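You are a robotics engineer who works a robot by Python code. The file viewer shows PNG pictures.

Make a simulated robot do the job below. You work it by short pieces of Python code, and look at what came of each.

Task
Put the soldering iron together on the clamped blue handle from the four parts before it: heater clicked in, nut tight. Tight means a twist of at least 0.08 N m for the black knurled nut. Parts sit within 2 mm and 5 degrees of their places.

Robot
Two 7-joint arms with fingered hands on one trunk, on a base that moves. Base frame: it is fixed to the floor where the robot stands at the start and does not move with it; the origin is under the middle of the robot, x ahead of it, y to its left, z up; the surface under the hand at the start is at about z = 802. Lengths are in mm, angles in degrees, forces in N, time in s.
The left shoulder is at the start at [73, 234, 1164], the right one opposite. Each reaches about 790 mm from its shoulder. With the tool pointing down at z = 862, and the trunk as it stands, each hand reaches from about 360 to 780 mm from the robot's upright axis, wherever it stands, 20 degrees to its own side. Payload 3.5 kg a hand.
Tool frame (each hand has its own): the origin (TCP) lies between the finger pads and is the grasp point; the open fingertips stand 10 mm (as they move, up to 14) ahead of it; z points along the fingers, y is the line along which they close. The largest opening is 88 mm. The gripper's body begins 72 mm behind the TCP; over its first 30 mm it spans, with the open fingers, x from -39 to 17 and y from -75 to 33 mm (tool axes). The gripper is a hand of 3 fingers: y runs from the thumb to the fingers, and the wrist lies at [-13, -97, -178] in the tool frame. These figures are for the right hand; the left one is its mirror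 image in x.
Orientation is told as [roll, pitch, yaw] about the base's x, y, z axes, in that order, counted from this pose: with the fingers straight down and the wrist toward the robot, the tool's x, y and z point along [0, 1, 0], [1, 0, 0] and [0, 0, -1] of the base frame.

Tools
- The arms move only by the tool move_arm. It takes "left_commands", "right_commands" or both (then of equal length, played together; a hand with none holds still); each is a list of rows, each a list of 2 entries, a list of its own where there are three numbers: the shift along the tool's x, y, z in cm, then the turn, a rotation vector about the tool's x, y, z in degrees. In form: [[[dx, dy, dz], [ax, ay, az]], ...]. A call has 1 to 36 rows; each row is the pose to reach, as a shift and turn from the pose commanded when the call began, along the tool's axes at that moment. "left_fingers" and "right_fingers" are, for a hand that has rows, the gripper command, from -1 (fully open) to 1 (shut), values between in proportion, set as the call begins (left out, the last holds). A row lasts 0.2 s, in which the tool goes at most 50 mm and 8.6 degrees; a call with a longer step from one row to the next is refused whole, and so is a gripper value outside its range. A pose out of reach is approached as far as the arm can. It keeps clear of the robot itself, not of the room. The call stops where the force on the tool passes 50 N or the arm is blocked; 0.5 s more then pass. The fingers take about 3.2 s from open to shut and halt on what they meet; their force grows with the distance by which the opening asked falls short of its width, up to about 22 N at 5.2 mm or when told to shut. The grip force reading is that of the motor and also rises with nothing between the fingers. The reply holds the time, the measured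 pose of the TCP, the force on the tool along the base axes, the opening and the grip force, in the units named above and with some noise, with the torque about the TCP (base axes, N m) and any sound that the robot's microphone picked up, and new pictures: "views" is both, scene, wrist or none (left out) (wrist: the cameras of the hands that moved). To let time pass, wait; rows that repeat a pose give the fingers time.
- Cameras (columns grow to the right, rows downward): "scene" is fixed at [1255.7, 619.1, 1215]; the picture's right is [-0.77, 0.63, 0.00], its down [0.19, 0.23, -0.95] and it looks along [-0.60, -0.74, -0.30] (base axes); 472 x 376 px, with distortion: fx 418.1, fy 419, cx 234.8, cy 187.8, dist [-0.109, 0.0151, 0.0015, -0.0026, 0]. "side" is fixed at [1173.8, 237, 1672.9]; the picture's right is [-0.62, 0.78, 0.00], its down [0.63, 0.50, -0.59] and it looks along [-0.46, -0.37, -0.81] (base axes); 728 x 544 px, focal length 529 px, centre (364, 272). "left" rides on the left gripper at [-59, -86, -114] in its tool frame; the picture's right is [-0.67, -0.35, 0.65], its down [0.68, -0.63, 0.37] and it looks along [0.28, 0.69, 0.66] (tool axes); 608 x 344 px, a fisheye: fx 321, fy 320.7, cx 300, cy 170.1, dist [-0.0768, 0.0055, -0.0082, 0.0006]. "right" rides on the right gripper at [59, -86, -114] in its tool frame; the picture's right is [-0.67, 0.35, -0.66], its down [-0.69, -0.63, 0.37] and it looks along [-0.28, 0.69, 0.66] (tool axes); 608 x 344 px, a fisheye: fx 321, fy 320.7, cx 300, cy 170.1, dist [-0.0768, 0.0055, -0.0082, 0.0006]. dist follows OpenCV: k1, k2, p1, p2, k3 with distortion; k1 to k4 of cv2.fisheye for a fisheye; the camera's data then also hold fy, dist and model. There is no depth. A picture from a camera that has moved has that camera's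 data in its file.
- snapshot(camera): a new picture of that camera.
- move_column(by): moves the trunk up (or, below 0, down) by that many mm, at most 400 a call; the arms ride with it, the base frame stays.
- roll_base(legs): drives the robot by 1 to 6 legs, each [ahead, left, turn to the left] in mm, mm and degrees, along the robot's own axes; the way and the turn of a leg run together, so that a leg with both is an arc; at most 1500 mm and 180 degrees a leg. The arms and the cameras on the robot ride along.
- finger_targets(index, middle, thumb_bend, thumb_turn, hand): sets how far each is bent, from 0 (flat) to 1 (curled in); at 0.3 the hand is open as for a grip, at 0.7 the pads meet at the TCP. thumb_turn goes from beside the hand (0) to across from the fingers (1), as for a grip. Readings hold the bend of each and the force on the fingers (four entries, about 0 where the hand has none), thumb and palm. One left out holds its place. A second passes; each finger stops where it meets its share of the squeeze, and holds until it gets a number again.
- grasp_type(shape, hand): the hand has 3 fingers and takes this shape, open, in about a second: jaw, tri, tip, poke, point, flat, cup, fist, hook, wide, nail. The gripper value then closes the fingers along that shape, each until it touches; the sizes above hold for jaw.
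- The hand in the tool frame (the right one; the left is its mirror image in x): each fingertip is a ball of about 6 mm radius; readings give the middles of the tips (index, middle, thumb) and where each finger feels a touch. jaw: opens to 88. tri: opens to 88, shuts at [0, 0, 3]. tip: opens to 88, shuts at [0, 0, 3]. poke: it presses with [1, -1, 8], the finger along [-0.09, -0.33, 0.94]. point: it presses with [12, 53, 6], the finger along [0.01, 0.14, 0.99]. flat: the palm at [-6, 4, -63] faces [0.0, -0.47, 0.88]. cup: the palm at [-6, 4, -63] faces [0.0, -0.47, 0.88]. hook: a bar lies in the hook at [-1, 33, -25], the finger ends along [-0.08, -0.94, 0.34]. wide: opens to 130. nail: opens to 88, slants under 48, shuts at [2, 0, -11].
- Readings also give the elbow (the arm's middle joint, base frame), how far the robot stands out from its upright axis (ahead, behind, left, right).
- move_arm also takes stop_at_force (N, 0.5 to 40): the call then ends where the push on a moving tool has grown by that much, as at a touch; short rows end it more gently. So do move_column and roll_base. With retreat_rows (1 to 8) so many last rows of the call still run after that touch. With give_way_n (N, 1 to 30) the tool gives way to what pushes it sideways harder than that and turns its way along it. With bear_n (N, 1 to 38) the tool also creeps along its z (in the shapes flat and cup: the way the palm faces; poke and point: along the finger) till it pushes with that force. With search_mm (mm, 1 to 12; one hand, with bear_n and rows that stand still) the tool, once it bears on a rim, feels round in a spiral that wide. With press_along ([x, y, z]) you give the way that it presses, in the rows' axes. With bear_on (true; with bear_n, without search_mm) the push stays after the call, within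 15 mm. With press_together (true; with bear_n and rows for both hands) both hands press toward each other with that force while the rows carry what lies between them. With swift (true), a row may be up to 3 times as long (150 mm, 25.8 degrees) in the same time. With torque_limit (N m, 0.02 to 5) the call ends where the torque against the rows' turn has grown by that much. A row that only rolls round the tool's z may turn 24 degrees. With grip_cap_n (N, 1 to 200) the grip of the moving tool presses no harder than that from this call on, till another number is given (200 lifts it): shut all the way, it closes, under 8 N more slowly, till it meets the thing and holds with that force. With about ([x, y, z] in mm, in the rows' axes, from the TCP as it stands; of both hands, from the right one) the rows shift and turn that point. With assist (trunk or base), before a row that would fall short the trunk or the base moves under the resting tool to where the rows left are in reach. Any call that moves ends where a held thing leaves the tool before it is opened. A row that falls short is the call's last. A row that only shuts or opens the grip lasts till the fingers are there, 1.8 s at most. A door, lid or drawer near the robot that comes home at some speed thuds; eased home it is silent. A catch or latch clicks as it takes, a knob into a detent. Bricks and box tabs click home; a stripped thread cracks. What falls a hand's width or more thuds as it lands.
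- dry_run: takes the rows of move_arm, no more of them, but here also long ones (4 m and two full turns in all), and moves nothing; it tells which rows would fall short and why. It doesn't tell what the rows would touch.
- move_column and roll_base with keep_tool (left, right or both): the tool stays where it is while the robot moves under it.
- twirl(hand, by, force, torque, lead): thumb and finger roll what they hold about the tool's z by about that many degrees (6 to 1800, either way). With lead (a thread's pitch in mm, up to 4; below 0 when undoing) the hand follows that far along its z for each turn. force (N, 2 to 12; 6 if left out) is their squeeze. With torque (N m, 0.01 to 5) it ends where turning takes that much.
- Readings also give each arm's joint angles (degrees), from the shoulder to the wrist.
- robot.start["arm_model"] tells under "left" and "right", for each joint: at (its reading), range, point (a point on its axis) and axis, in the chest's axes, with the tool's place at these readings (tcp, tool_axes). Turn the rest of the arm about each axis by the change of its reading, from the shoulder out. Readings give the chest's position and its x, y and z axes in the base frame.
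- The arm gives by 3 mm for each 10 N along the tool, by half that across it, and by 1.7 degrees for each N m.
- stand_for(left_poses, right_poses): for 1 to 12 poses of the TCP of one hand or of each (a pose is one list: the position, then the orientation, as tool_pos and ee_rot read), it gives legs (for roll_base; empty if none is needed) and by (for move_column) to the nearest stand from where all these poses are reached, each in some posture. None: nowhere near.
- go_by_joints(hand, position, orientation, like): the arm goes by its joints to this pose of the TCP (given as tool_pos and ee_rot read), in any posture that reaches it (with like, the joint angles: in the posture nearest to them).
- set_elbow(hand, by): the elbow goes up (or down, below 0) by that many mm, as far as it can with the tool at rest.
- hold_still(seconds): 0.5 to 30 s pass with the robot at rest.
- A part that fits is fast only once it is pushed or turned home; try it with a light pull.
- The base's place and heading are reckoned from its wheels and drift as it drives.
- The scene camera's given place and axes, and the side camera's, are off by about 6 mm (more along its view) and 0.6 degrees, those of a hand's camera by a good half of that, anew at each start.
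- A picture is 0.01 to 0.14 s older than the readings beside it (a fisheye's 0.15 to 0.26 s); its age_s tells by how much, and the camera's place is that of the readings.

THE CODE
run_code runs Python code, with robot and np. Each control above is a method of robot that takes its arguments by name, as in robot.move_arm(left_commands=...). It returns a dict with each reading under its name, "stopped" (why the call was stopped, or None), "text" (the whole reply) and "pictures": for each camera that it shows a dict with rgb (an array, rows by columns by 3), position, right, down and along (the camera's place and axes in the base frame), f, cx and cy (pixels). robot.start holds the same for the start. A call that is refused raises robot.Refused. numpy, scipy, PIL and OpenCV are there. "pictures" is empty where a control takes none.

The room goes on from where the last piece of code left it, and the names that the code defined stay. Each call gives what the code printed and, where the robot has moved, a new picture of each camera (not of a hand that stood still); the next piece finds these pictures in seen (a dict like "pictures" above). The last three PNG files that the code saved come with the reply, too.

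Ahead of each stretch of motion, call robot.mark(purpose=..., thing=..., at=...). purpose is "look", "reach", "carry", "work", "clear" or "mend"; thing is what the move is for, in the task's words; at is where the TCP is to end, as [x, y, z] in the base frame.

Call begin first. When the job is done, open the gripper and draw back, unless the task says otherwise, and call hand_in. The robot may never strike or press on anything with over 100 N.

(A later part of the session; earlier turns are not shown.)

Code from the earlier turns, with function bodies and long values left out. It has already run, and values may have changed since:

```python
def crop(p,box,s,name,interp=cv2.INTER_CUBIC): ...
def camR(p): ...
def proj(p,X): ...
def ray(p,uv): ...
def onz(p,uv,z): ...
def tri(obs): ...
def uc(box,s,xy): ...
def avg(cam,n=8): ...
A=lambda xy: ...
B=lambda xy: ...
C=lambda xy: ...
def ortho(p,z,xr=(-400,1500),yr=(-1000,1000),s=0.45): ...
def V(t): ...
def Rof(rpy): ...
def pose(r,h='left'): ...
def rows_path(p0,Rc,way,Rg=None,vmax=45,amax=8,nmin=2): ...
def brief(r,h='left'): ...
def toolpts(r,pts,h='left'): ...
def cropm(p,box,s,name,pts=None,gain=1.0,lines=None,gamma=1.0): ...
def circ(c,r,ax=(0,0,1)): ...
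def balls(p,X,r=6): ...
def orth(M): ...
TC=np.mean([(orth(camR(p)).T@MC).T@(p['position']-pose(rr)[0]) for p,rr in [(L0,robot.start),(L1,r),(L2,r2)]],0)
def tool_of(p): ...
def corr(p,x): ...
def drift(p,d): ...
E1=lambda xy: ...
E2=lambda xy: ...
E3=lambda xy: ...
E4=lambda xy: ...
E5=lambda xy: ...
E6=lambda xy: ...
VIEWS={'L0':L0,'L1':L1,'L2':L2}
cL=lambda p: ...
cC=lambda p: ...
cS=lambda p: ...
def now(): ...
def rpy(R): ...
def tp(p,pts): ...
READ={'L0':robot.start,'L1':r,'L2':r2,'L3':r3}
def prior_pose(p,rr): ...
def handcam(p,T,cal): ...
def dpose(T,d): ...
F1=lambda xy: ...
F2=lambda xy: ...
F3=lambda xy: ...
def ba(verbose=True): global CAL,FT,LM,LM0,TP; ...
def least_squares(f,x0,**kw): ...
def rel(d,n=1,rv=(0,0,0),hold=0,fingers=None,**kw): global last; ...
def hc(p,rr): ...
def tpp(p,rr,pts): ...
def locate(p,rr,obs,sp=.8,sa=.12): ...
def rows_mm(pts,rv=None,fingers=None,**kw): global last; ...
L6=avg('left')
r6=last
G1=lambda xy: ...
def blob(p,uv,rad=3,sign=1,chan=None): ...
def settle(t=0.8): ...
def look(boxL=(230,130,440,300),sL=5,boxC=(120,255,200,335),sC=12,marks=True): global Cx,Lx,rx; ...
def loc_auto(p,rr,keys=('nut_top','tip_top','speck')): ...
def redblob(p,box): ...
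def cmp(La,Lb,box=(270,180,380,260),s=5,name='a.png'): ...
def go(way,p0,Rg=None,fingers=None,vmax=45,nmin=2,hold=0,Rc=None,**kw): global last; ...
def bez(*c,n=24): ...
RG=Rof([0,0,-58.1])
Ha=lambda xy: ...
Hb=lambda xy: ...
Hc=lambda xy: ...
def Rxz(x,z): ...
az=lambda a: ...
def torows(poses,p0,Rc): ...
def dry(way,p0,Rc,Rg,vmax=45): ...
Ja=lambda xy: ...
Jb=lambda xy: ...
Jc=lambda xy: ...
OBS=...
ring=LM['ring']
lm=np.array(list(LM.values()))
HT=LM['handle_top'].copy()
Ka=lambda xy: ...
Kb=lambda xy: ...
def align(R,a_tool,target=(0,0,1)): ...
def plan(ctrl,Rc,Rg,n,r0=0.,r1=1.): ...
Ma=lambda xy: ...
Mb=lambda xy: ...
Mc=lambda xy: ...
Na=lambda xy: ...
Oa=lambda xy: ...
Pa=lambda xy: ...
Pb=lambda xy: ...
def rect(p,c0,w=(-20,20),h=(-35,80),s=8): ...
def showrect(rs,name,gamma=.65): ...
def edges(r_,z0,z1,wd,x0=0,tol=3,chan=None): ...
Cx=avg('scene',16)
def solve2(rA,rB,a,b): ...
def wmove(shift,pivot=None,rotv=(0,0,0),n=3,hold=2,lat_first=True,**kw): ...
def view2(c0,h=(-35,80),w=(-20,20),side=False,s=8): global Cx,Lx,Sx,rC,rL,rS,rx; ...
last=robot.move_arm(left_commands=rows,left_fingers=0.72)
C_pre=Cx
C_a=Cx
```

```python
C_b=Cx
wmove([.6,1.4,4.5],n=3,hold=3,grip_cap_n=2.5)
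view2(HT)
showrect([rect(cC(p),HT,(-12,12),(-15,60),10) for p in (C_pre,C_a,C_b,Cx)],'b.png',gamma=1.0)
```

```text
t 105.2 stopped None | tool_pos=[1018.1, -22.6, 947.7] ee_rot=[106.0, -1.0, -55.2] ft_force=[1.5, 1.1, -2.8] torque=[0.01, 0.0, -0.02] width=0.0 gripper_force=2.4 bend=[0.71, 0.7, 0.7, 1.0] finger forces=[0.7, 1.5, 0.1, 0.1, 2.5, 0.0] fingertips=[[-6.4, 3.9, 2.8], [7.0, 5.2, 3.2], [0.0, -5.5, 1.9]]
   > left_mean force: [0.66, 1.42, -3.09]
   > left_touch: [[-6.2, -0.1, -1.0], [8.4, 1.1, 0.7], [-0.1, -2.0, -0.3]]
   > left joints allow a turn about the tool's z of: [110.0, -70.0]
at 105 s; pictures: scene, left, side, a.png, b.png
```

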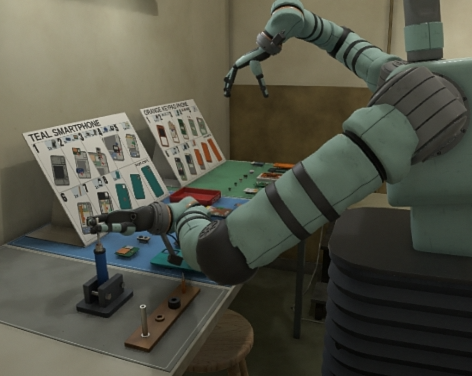

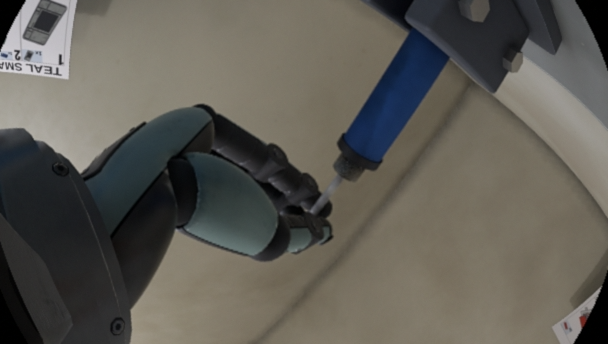

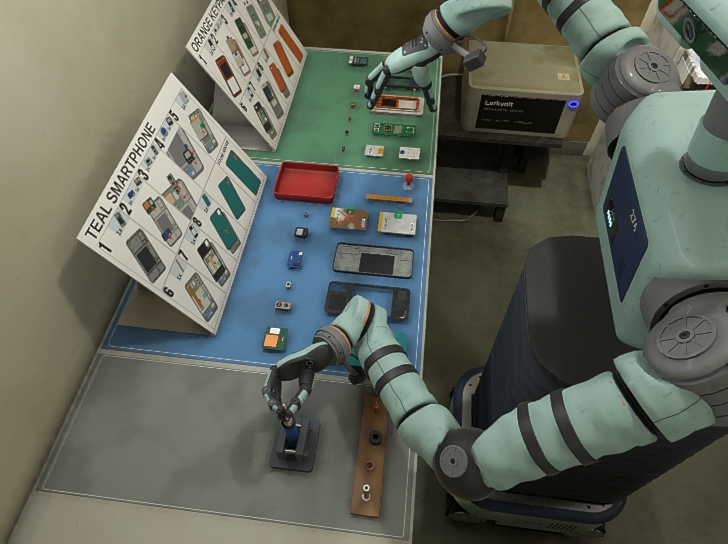

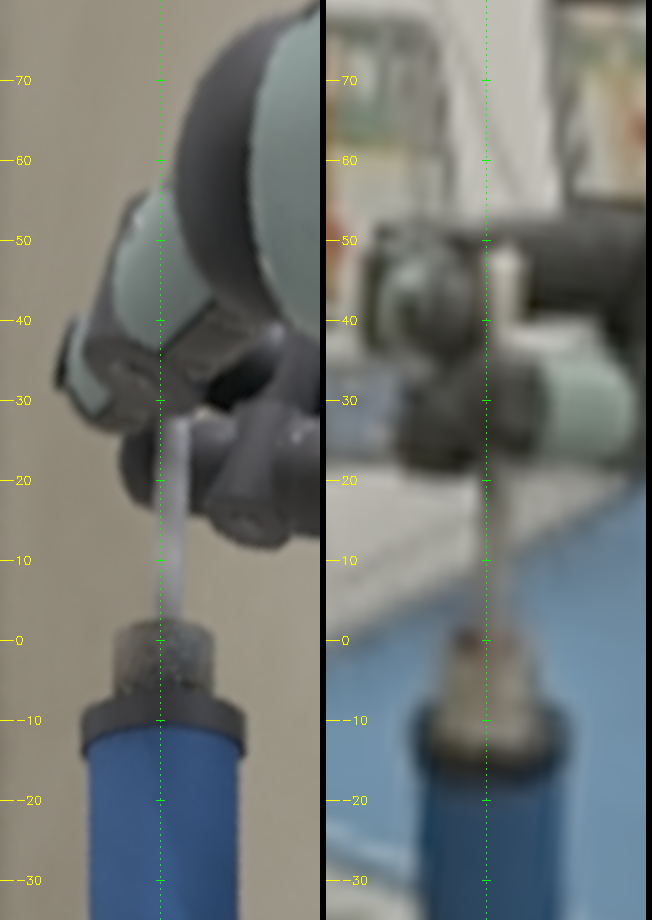

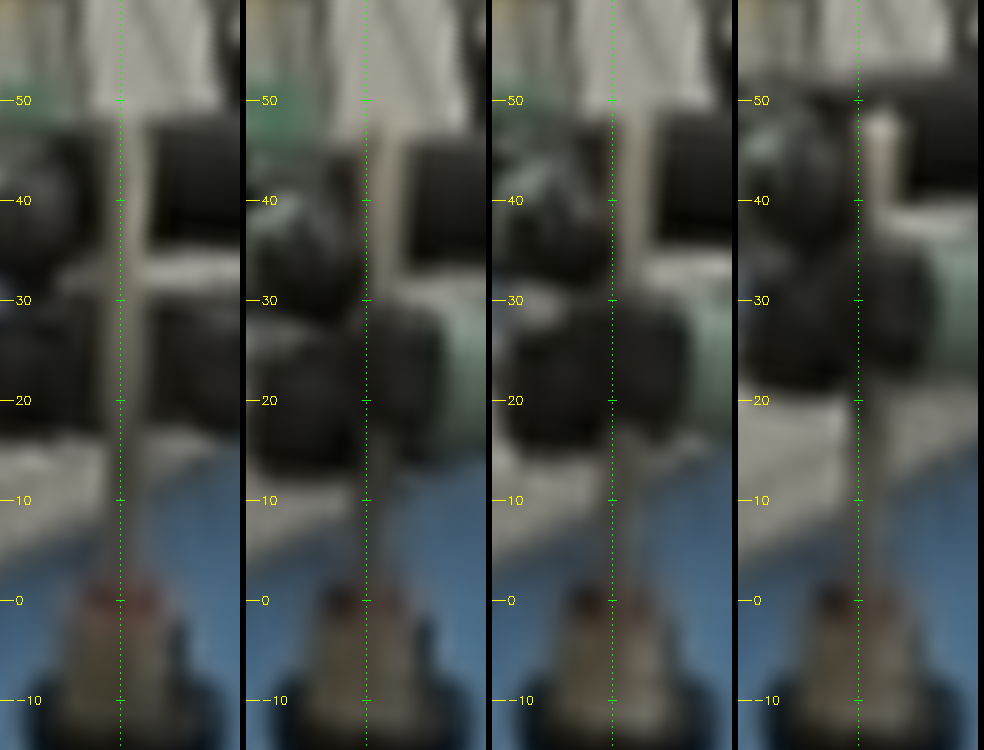

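```python
p0,Rc=pose(last);p0=p0+[-.5,-.3,.8]
TB=np.r_[LM['tip_top'][:2],0]
pre=TB+[0,0,866]-RG@np.array([0,1.2,0])
back=p0-Rc[:,2]*16+[0,0,4]
PL=[(p0,Rc),(p0,Rc),(p0-Rc[:,2]*5+[0,0,1],Rc),(back,Rc)]+plan([back,back-Rc[:,2]*50+[0,0,25],pre+[0,0,60],pre],Rc,RG,17,0,.95)
rows=torows(PL,p0,Rc);print(max(np.linalg.norm(np.diff([rw[1] for rw in rows],axis=0),axis=1)))
for p,R in PL[::2]: print(p,'cam',p+R@TC,'wrist',p+R@np.array([13,-97,-178]))
t=robot.dry_run(left_commands=rows)['text'];print(t);assert t.startswith('every')
robot.mark(purpose='reach',thing='tip',at=pre.tolist())
last=robot.move_arm(left_commands=rows+[rows[-1]]*2,left_fingers=0.66,grip_cap_n=1.5);brief(last);print(last['left_joint angles'],last['left_elbow'])
view2(HT,side=True)
cropm(hc(Lx,rx),(230,130,480,344),4,'b.png',lm,gamma=.7);None
```

```text
8.188748931252501
[1017.6  -22.9  948.5] cam [892.48  -7.06 858.86] wrist [819.17 -43.48 910.25]
[1013.67  -25.66  948.12] cam [888.55  -9.82 858.49] wrist [815.24 -46.24 909.87]
[1001.15  -33.97  949.03] cam [871.18 -21.06 866.09] wrist [800.86 -55.36 922.84]
[985.64 -35.84 950.2 ] cam [844.21 -29.69 887.78] wrist [783.78 -57.12 958.06]
[964.81 -27.33 947.03] cam [813.66 -26.5  913.97] wrist [768.81 -43.38 997.91]
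[944.1  -11.33 939.31] cam [789.4  -11.64 941.61] wrist [ 765.    -14.93 1035.08]
[925.29   7.74 927.68] cam [775.54  11.85 966.4 ] wrist [ 774.02   23.48 1062.34]
[909.65  26.26 912.57] cam [772.71  39.75 983.34] wrist [ 793.09   65.42 1074.26]
[898.67  40.66 894.82] cam [778.95  66.11 989.48] wrist [ 817.26  103.07 1070.15]
[893.48  47.94 877.35] cam [790.5   84.74 986.81] wrist [ 841.2   129.36 1055.96]
[892.58  49.25 866.  ] cam [797.14  91.1  980.36] wrist [ 852.36  138.47 1044.  ]
every row is in reach
left fingertips at the last pose, as now bent (base frame): [[888.0, 41.0, 864.0], [900.0, 48.0, 864.0], [888.0, 54.0, 865.0]]
t 111.0 stopped None | tool_pos=[890.7, 48.9, 866.1] ee_rot=[0.0, -0.1, -57.7] ft_force=[-0.2, -0.6, 0.3] torque=[0.01, -0.02, 0.0] width=13.6 gripper_force=0.0 bend=[0.64, 0.63, 0.64, 1.0] finger forces=[0.0, 0.1, 0.0, 0.0, 0.0, 0.0] fingertips=[[-6.5, 12.6, 2.8], [7.2, 13.1, 4.3], [-0.5, -14.5, 2.3]]
   > left_mean force: [-0.26, 0.2, 0.18]
   > left joints allow a turn about the tool's z of: [310.0, -40.0]
[15.5, 12.0, -7.2, 132.3, 48.4, -126.4, 61.6] [810.7, 354.2, 857.4]
at 111 s; pictures: scene, left, side, a.png, b.png
```

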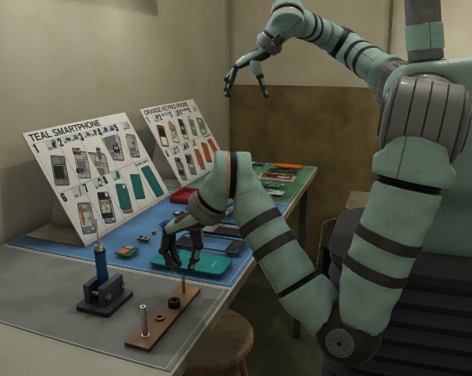

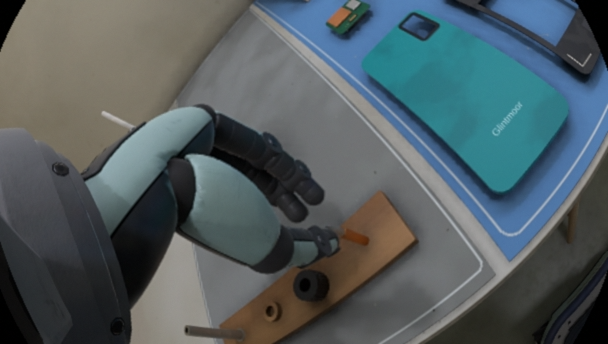

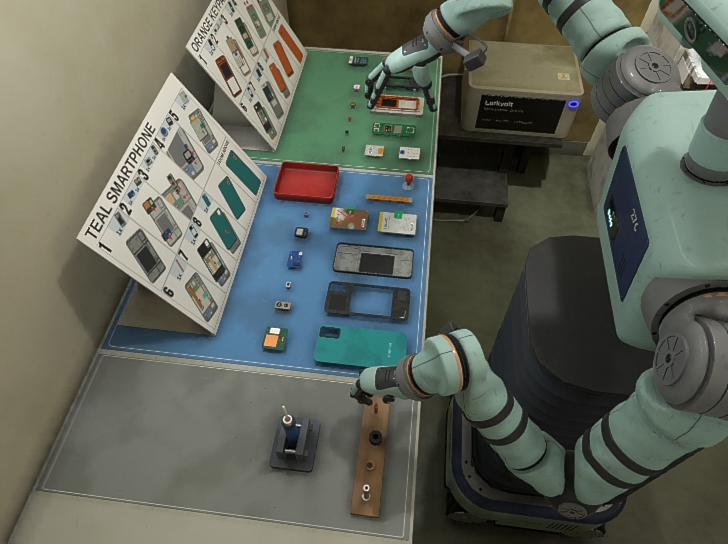

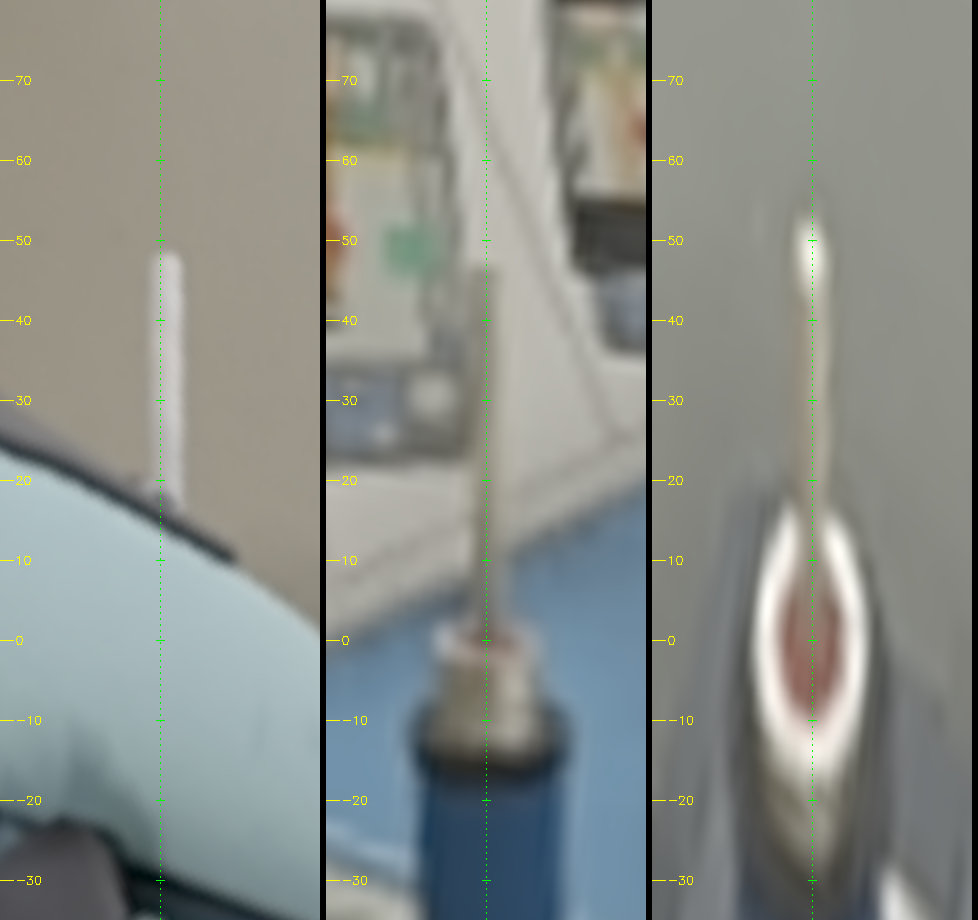

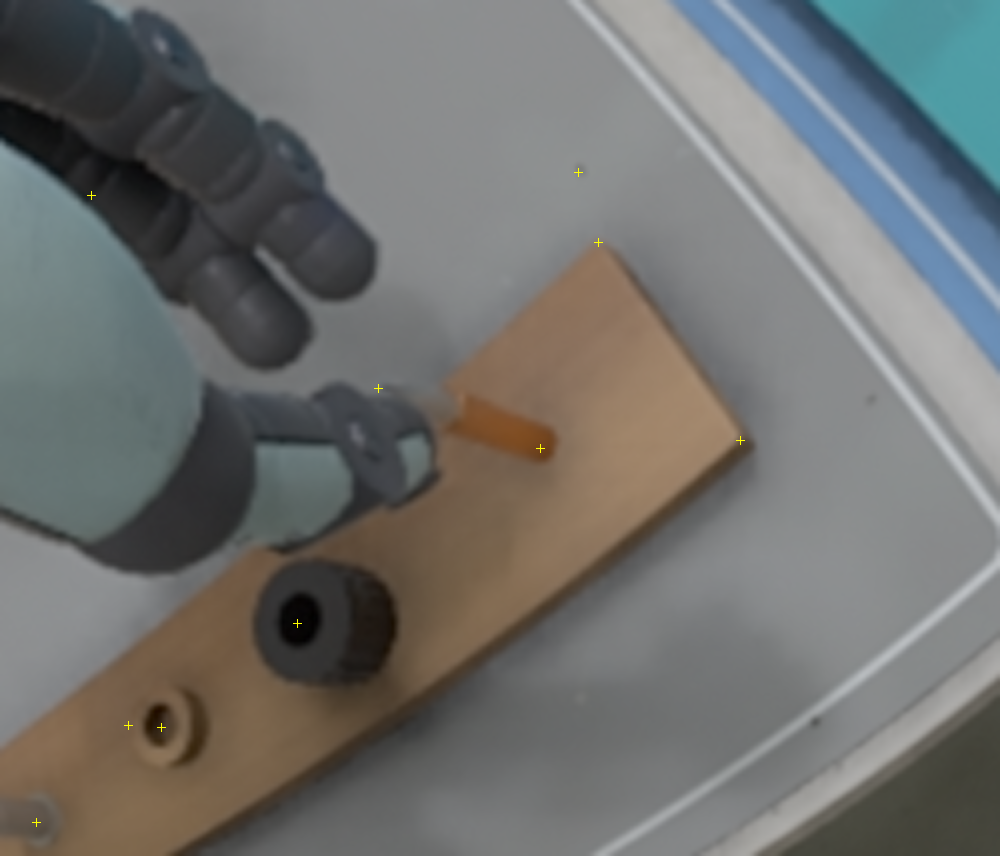

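```python
VIEWS['Lt']=Lx;READ['Lt']=rx
for k,xy,s in [('nut_top',(300,620),.4),('tip_base',(539,443),.5),('c3',(746,438),.6),('c4',(603,238),.6),('speck',(582,172),.4),('sleeve_base',(38,821),.6)]: OBS.append(('Lt',k,Na(xy),s))
OBS.append(('Lt','sleeve_top',blob(Lx,(186,331),4,sign=-1),.6))
VIEWS['L6']=L6;READ['L6']=r6;OBS+=[('L6','nut_top',G1((780,196)),.3),('L6','tip_top',np.array([422.95,57.63]),.5)]
ba(False);LM['ring']=ring;lm=np.array(list(LM.values()))
for k in ['tip_top','tip_base','nut_top','sleeve_top','handle_top']: print(k,LM[k])
print(TP['Lt'][0],rpy(TP['Lt'][1]))
Lt=Lx;Ct=Cx
robot.mark(purpose='reach',thing='tip',at=[892.5,49.5,834.5])
last=robot.set_elbow(hand='left',by=100);brief(last);print(last['left_joint angles'],last['left_elbow'])
TB=np.r_[(LM['tip_top'][:2]+LM['tip_base'][:2])/2,0]
view2(TB+[0,0,809.4],h=(-10,75),w=(-25,25),s=9)
cropm(hc(Lx,rx),(230,130,480,344),4,'b.png',lm,gamma=.7)
showrect([rect(handcam(L6,TP['L6'],CAL[:6]),TB+[0,0,809.4],(-12,12),(-8,50),14),rect(handcam(L6,TP['L6'],CAL[:6]),np.r_[LM['nut_top'][:2],809.4],(-16,16),(-18,40),14)],'c.png')
```

```text
tip_top [893.22  48.2  852.4 ]
tip_base [893.28  48.19 810.21]
nut_top [930.15  76.23 823.04]
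sleeve_top [1008.78  120.26  862.53]
handle_top [1017.12  -21.92  916.6 ]
[891.45  48.97 866.32] [  0.09  -0.22 -57.64]
t 112.2 stopped None | tool_pos=[891.0, 49.1, 865.7] ee_rot=[0.1, -0.2, -58.1] ft_force=[-0.2, -0.2, 0.1] torque=[0.04, -0.02, 0.0] width=13.6 gripper_force=0.0 bend=[0.64, 0.63, 0.64, 1.0] finger forces=[0.1, 0.0, 0.1, 0.0, 0.1, 0.0] fingertips=[[-6.5, 12.6, 2.8], [7.2, 13.1, 4.3], [-0.5, -14.5, 2.3]]
[26.3, 47.6, -29.1, 133.0, 59.9, -111.7, 91.0] [961.9, 387.9, 956.6]
at 112 s; pictures: scene, side, a.png, b.png, c.png
```

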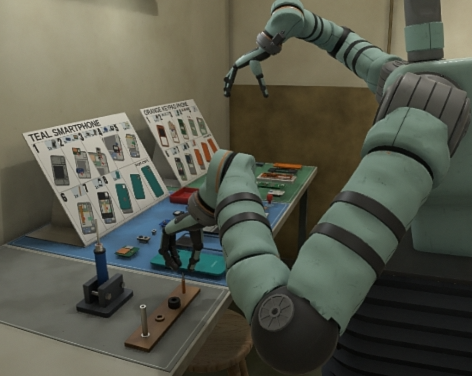

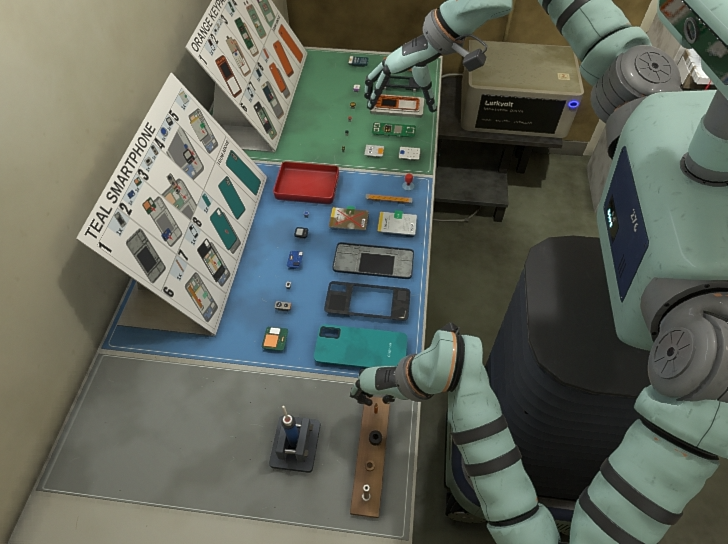

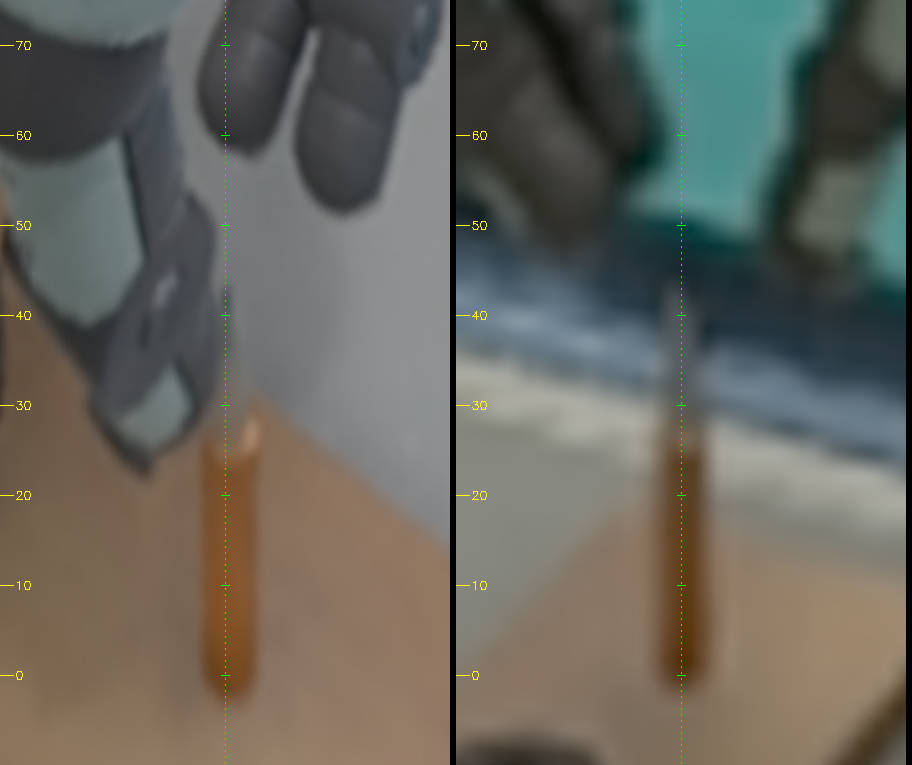

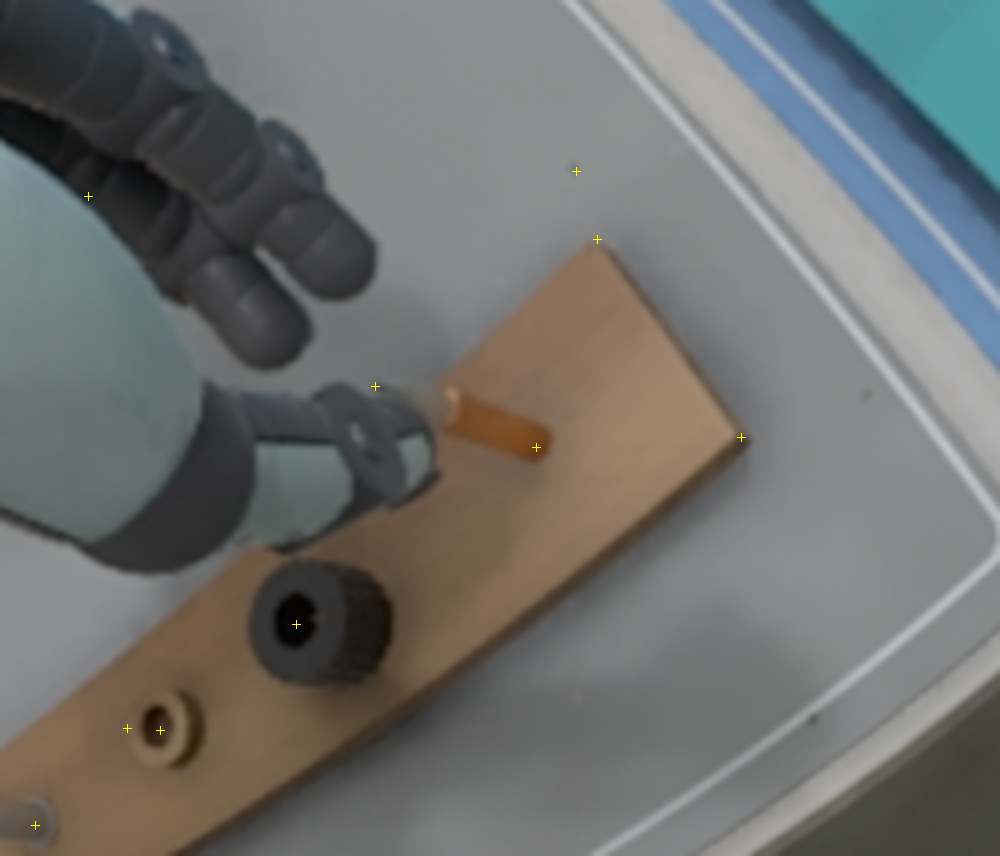

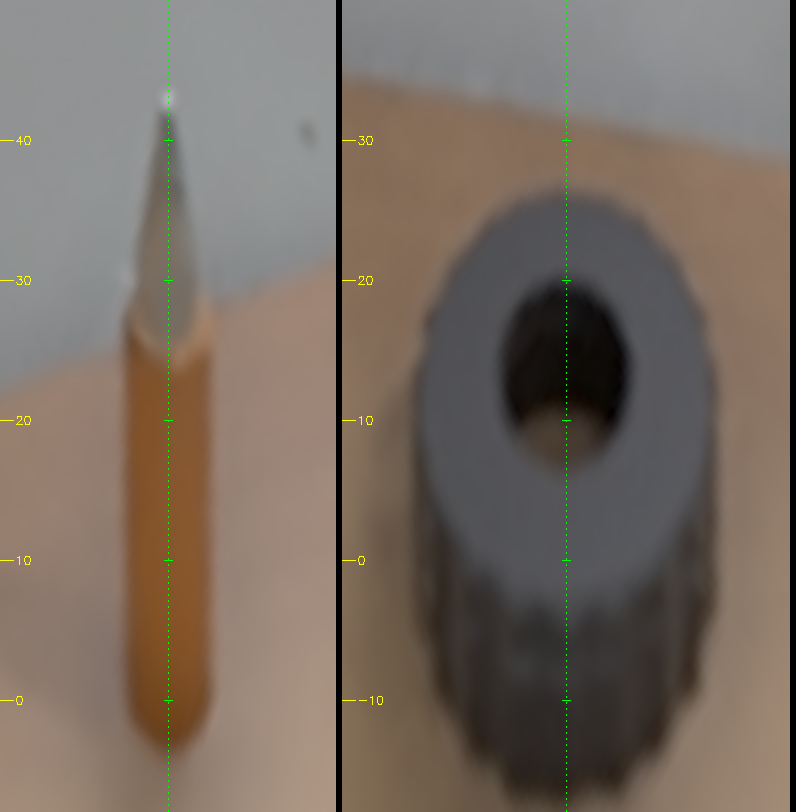

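```python
def loc2(p,rr,keys,sp=.9):
    c=hc(p,rr);obs=[];sh=np.zeros(2)
    for k in keys:
        uv=proj(c,LM[k])+sh;dist=np.linalg.norm(LM[k]-c['position'])
        if k=='nut_top': u=blob(p,uv,6.3*321/dist,sign=-1,chan=(-.6,0,1));s=.4
        elif k=='speck': u=blob(p,uv,3.5,sign=-1);s=.5
        elif k=='sleeve_top': u=blob(p,uv,3.3*321/dist,sign=-1);s=.6
        elif k=='tip_top': u=blob(p,uv,2.5,chan=(0,0,1));s=.6
        if not obs: sh=u-uv
        obs.append((k,u,s))
    print([(k,np.round(u,1)) for k,u,s in obs])
    return locate(p,rr,obs,sp=sp)
T=loc2(Lx,rx,['nut_top','speck'])
d=T[1].T@(TB+[0,0,832]-T[0])-np.array([.1,1.0,3]);print(d)
robot.mark(purpose='reach',thing='tip',at=(T[0]+T[1]@d).tolist())
rows_mm([d*[.7,.7,.15],d*[1,1,.45],d*[1,1,.75],d*[1,1,.94],d,d,d])
view2(TB+[0,0,809.4],h=(-20,65),w=(-25,25),s=9)
T=loc2(Lx,rx,['nut_top','speck']);print(T[1].T@(TB+[0,0,832]-T[0]))
cropm(handcam(Lx,T,CAL[:6]),(230,130,480,344),4,'b.png',lm,gamma=.7);None
```

```text
[('nut_top', array([303.4, 284.7])), ('speck', array([373. , 171.7]))]
located [891.06  49.09 865.14] [  0.12  -0.17 -58.07] d [-0.23  0.58 -0.06  0.02  0.   -0.01] cost 0.35
[ 1.22  0.83 30.15]
t 113.6 stopped None | tool_pos=[893.0, 48.5, 835.1] ee_rot=[-0.2, 0.0, -58.2] ft_force=[-0.6, 0.3, 0.1] torque=[-0.02, -0.01, 0.02] width=13.6 gripper_force=0.1 bend=[0.64, 0.63, 0.64, 1.0] finger forces=[0.1, 0.0, 0.1, 0.0, 0.1, 0.0] fingertips=[[-6.5, 12.6, 2.8], [7.2, 13.1, 4.3], [-0.5, -14.5, 2.3]]
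   > left_mean force: [0.0, 0.47, 0.56]
   > left joints allow a turn about the tool's z of: [310.0, -70.0]
[('nut_top', array([271.8, 279.4])), ('speck', array([352. , 153.8]))]
located [892.99  49.08 835.2 ] [ -0.15   0.01 -58.16] d [ 0.01 -0.72 -0.    0.01 -0.   -0.02] cost 0.47
[-0.23  0.89  3.2 ]
at 114 s; pictures: scene, left, side, a.png, b.png
```

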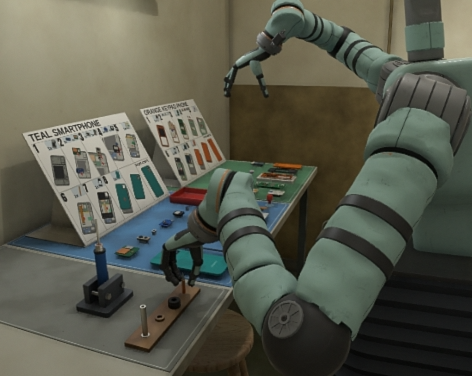

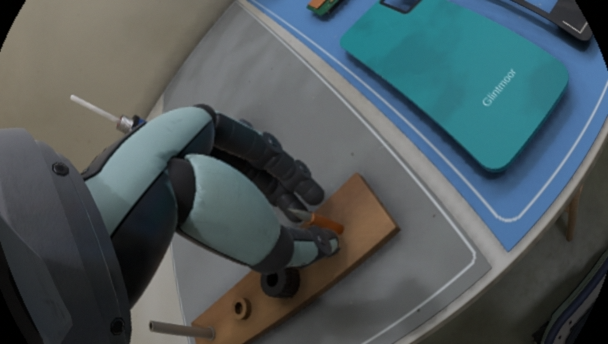

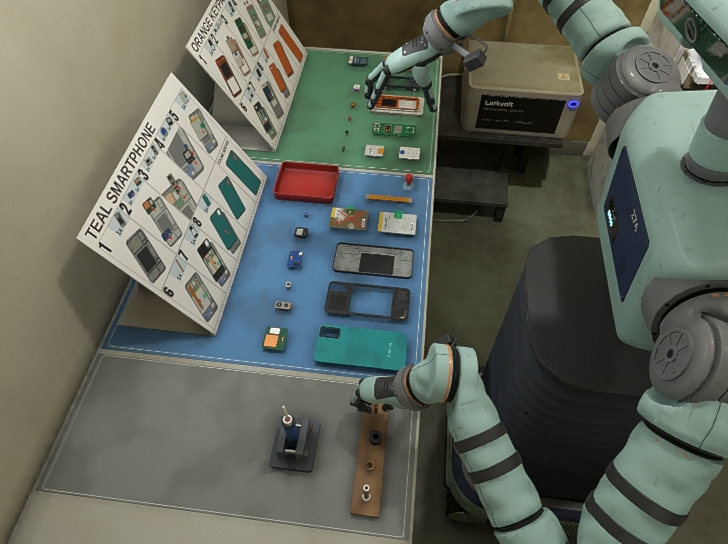

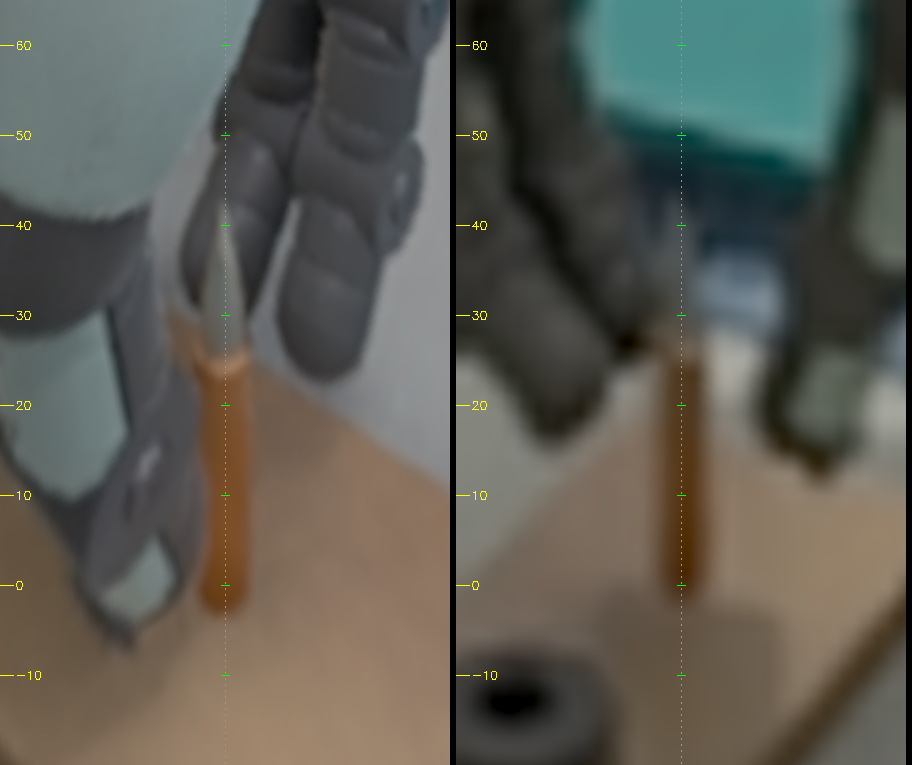

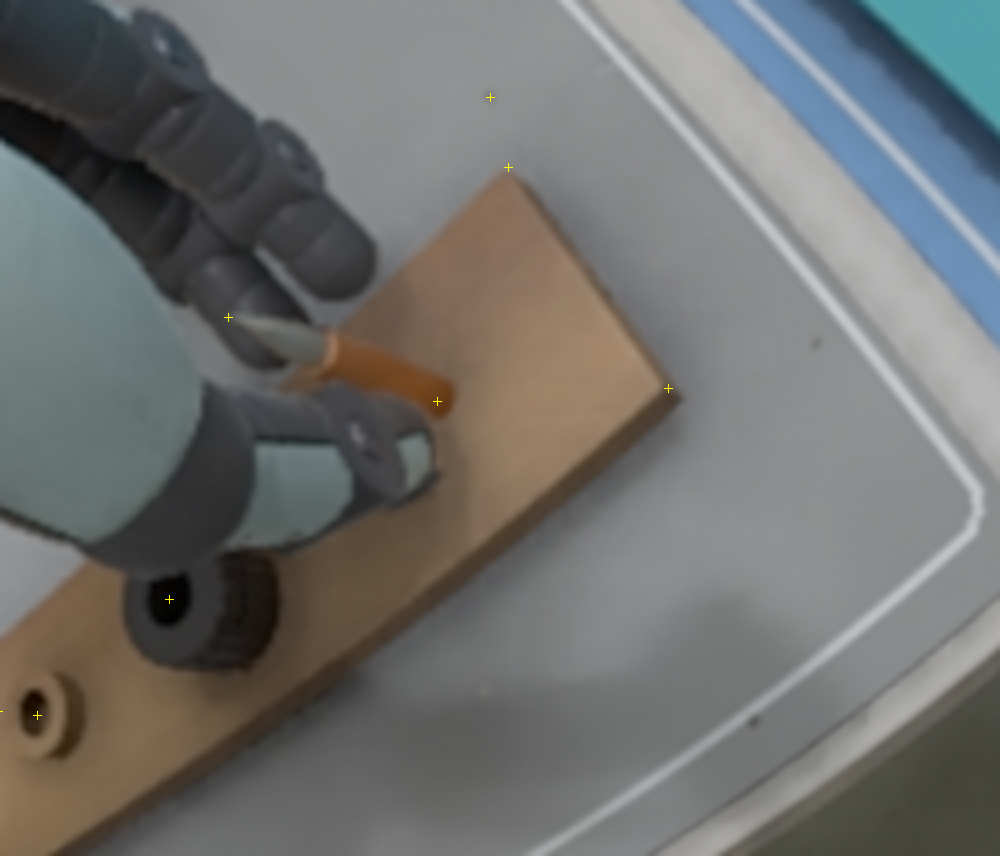

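```python
L_open=Lx;C_open=Cx;T_open=T
rel([0,0,0],n=1,hold=3,fingers=1,grip_cap_n=1.5)
view2(TB+[0,0,809.4],h=(-20,65),w=(-25,25),s=9)
cropm(Lx,(260,165,380,265),9,'b.png',None,gamma=.7);None
```

```text
t 115.2 stopped None | tool_pos=[892.9, 48.4, 835.2] ee_rot=[-0.2, 0.0, -58.2] ft_force=[0.7, -0.5, 0.4] torque=[0.02, 0.03, -0.03] width=0.0 gripper_force=1.5 bend=[0.68, 0.71, 0.7, 1.0] finger forces=[1.8, 0.9, 0.1, 0.0, 1.4, 0.0] fingertips=[[-7.1, 6.5, 3.6], [6.7, 3.4, 2.8], [-0.5, -6.8, 1.3]]
   > left_mean force: [-0.12, 0.1, 0.07]
   > left_touch: [[-3.9, 5.4, 3.3], [2.0, 3.8, 3.2], [-1.3, 0.6, 2.6]]
   > left joints allow a turn about the tool's z of: [310.0, -70.0]
at 115 s; pictures: scene, left, side, a.png, b.png
```

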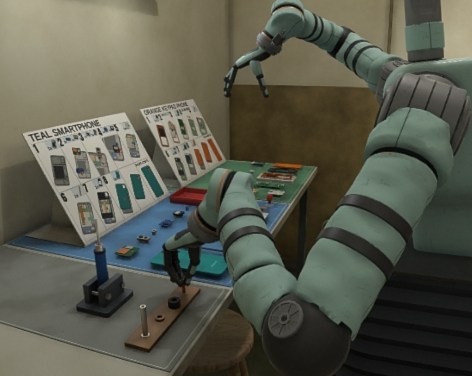

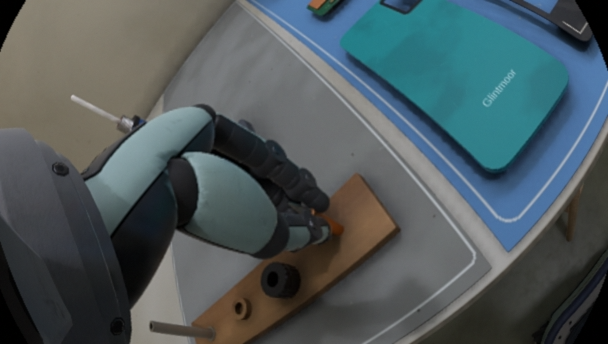

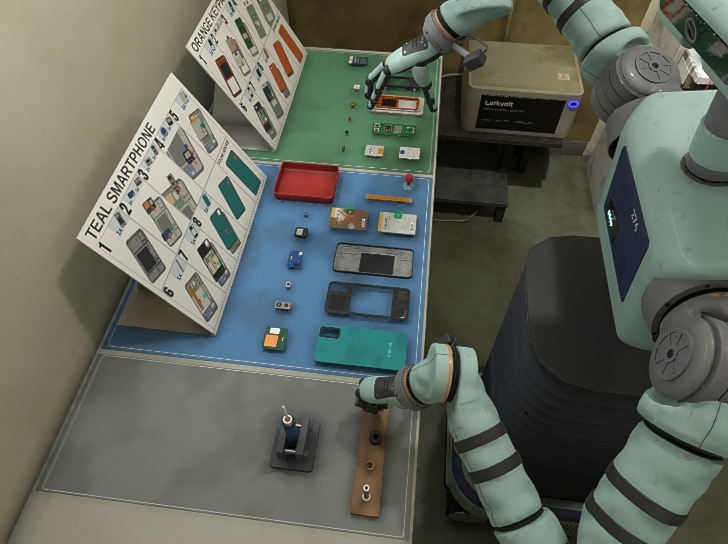

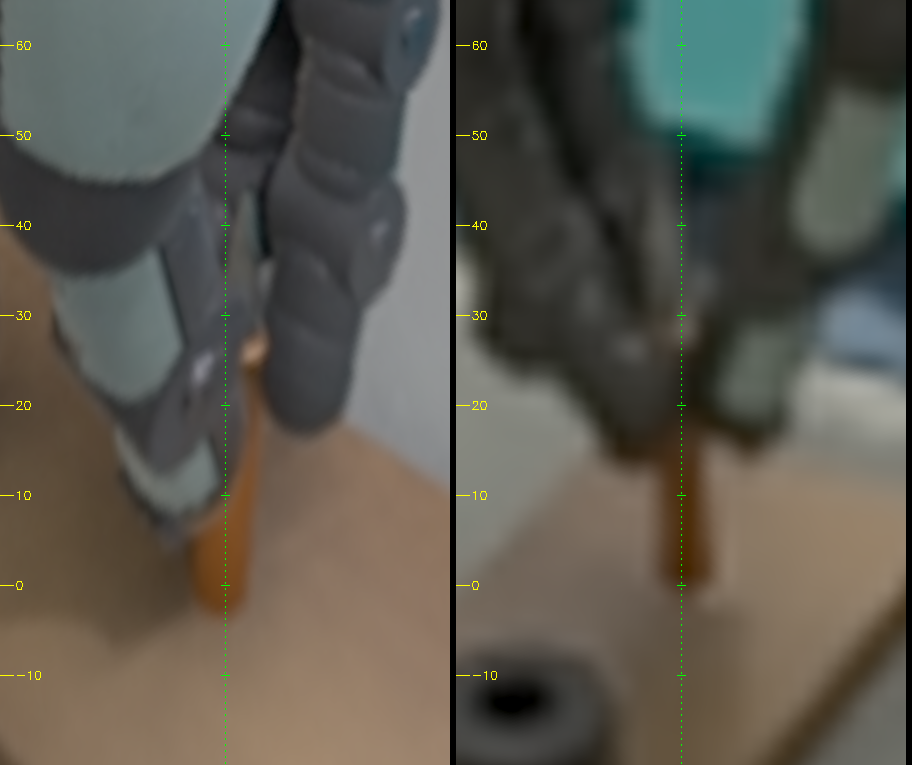

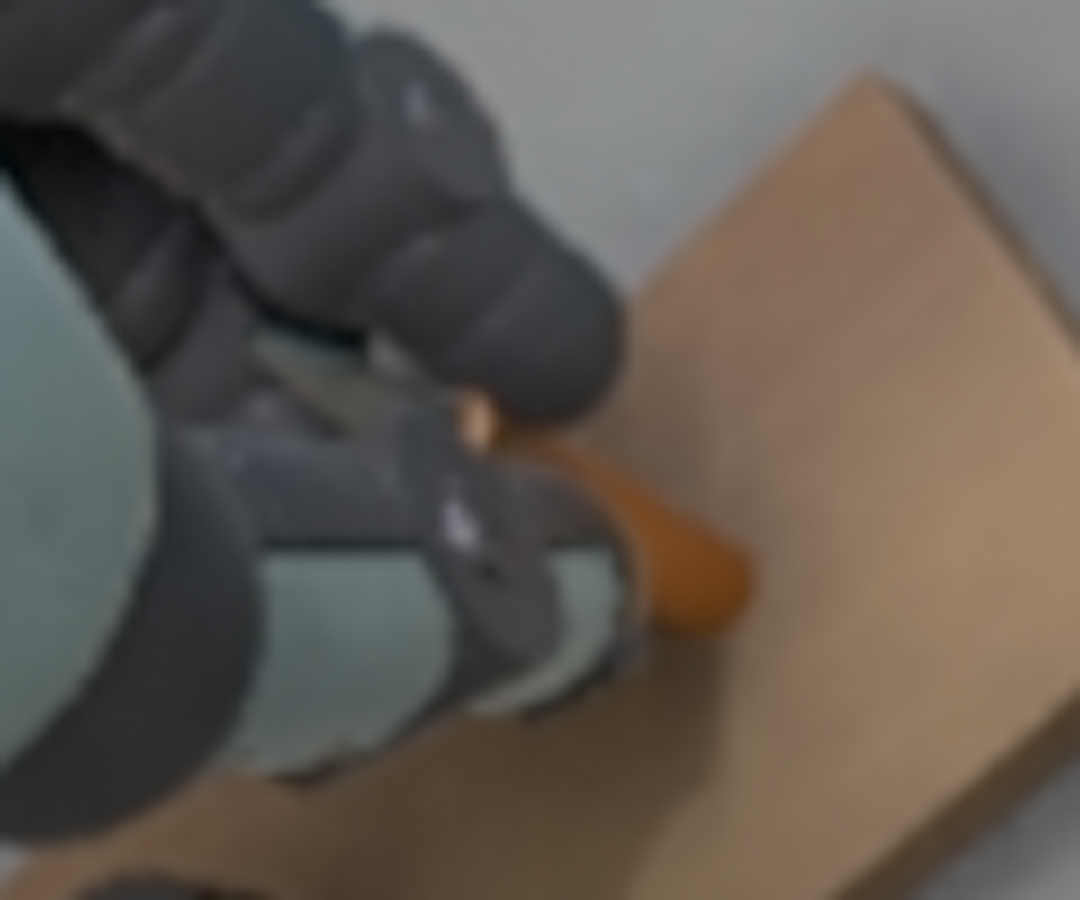

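```python
La=Lx
robot.mark(purpose='carry',thing='tip',at=[893,49,838.5])
rel([0,0,-3.5],n=2,hold=4)
Lb=avg('left')
last=robot.hold_still(seconds=0.8);brief(last)
view2(TB+[0,0,809.4],h=(-20,65),w=(-25,25),s=9)
cmp(La,Lx,box=(270,175,360,255),s=5,name='b.png');cmp(Lb,Lx,box=(270,175,360,255),s=5,name='c.png')
```

```text
t 116.5 stopped None | tool_pos=[891.5, 50.0, 839.5] ee_rot=[-0.2, 0.0, -58.2] ft_force=[-0.3, 1.1, 0.1] torque=[0.04, 0.05, 0.03] width=0.0 gripper_force=1.8 bend=[0.68, 0.71, 0.7, 1.0] finger forces=[1.6, 0.8, 0.0, 0.0, 1.4, 0.0] fingertips=[[-7.1, 6.5, 3.6], [6.7, 3.4, 2.8], [-0.5, -6.8, 1.3]]
   > left_mean force: [0.26, -0.27, -0.04]
   > left_touch: [[-3.8, 4.3, 3.0], [1.9, 3.5, 3.3], [-1.0, -0.6, 3.1]]
   > left joints allow a turn about the tool's z of: [310.0, -70.0]
t 117.3 stopped None | tool_pos=[891.6, 50.1, 839.4] ee_rot=[-0.2, 0.0, -58.2] ft_force=[-0.2, 0.2, -0.4] torque=[-0.02, 0.0, 0.01] width=0.0 gripper_force=2.0 bend=[0.68, 0.71, 0.7, 1.0] finger forces=[1.7, 1.0, 0.0, 0.0, 1.4, 0.1] fingertips=[[-7.1, 6.5, 3.6], [6.7, 3.4, 2.8], [-0.5, -6.8, 1.3]]
   > left_mean force: [0.1, -0.08, -0.02]
   > left_touch: [[-3.8, 4.5, 2.9], [1.9, 3.0, 3.8], [-0.8, 0.7, 2.7]]
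at 117 s; pictures: scene, side, a.png, b.png, c.png
```

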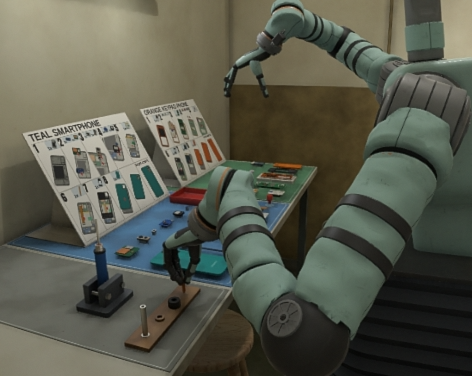

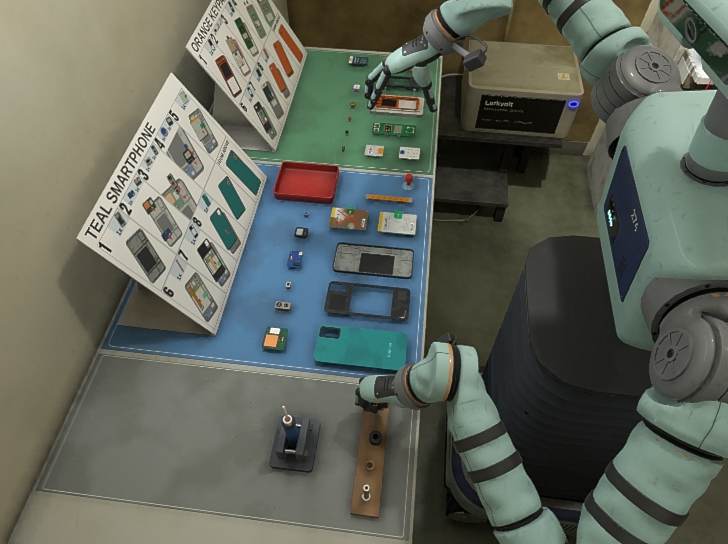

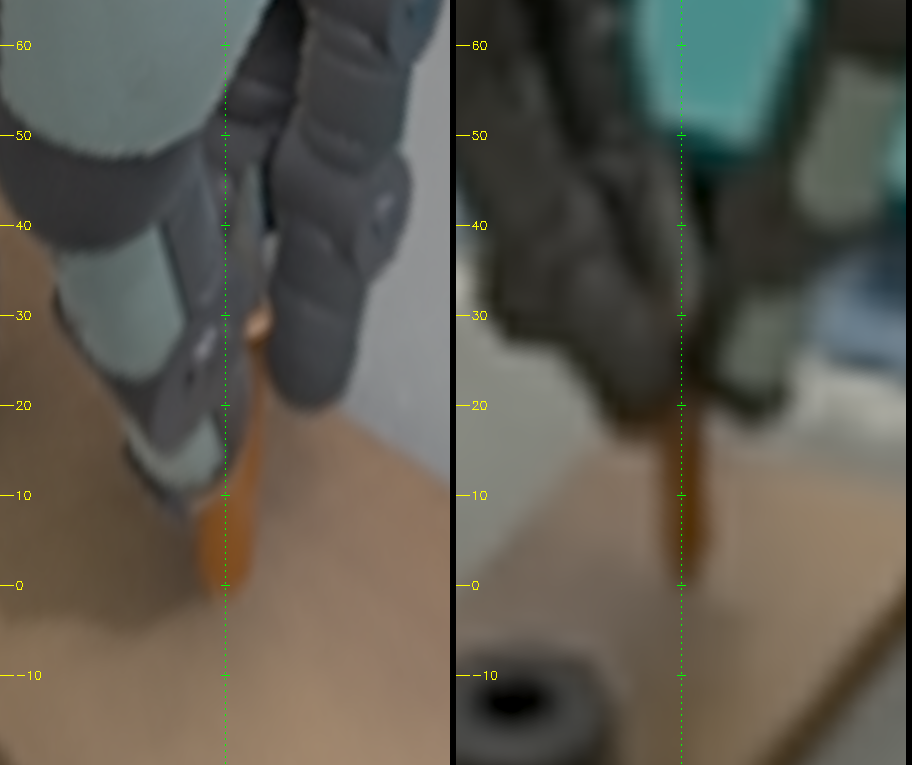

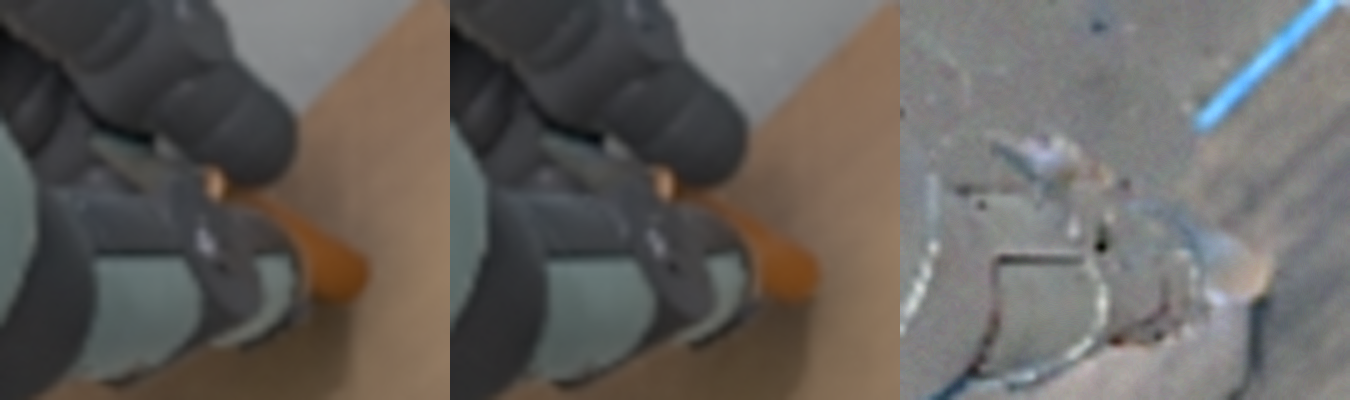

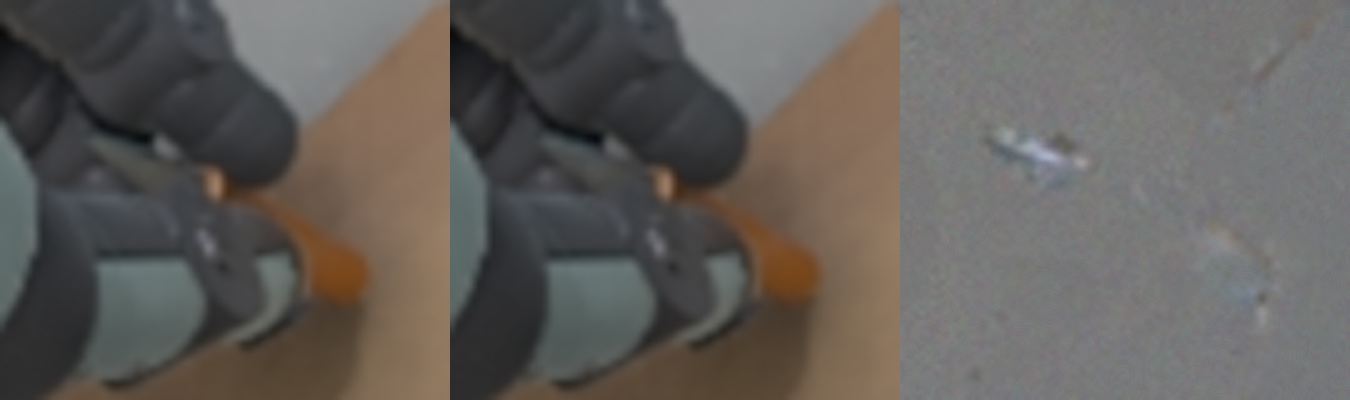

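```python
Lx=avg('left');Cx=avg('scene');Sx=avg('side');rx=last
cropm(hc(Lx,rx),(0,0,608,344),2,'a.png',gamma=.7)
cropm(cC(Cx),(0,0,472,376),2,'b.png',gamma=.7)
cropm(cS(Sx),(0,0,728,544),2,'c.png',gamma=.7)
```

```text
at 117 s; pictures: a.png, b.png, c.png
```

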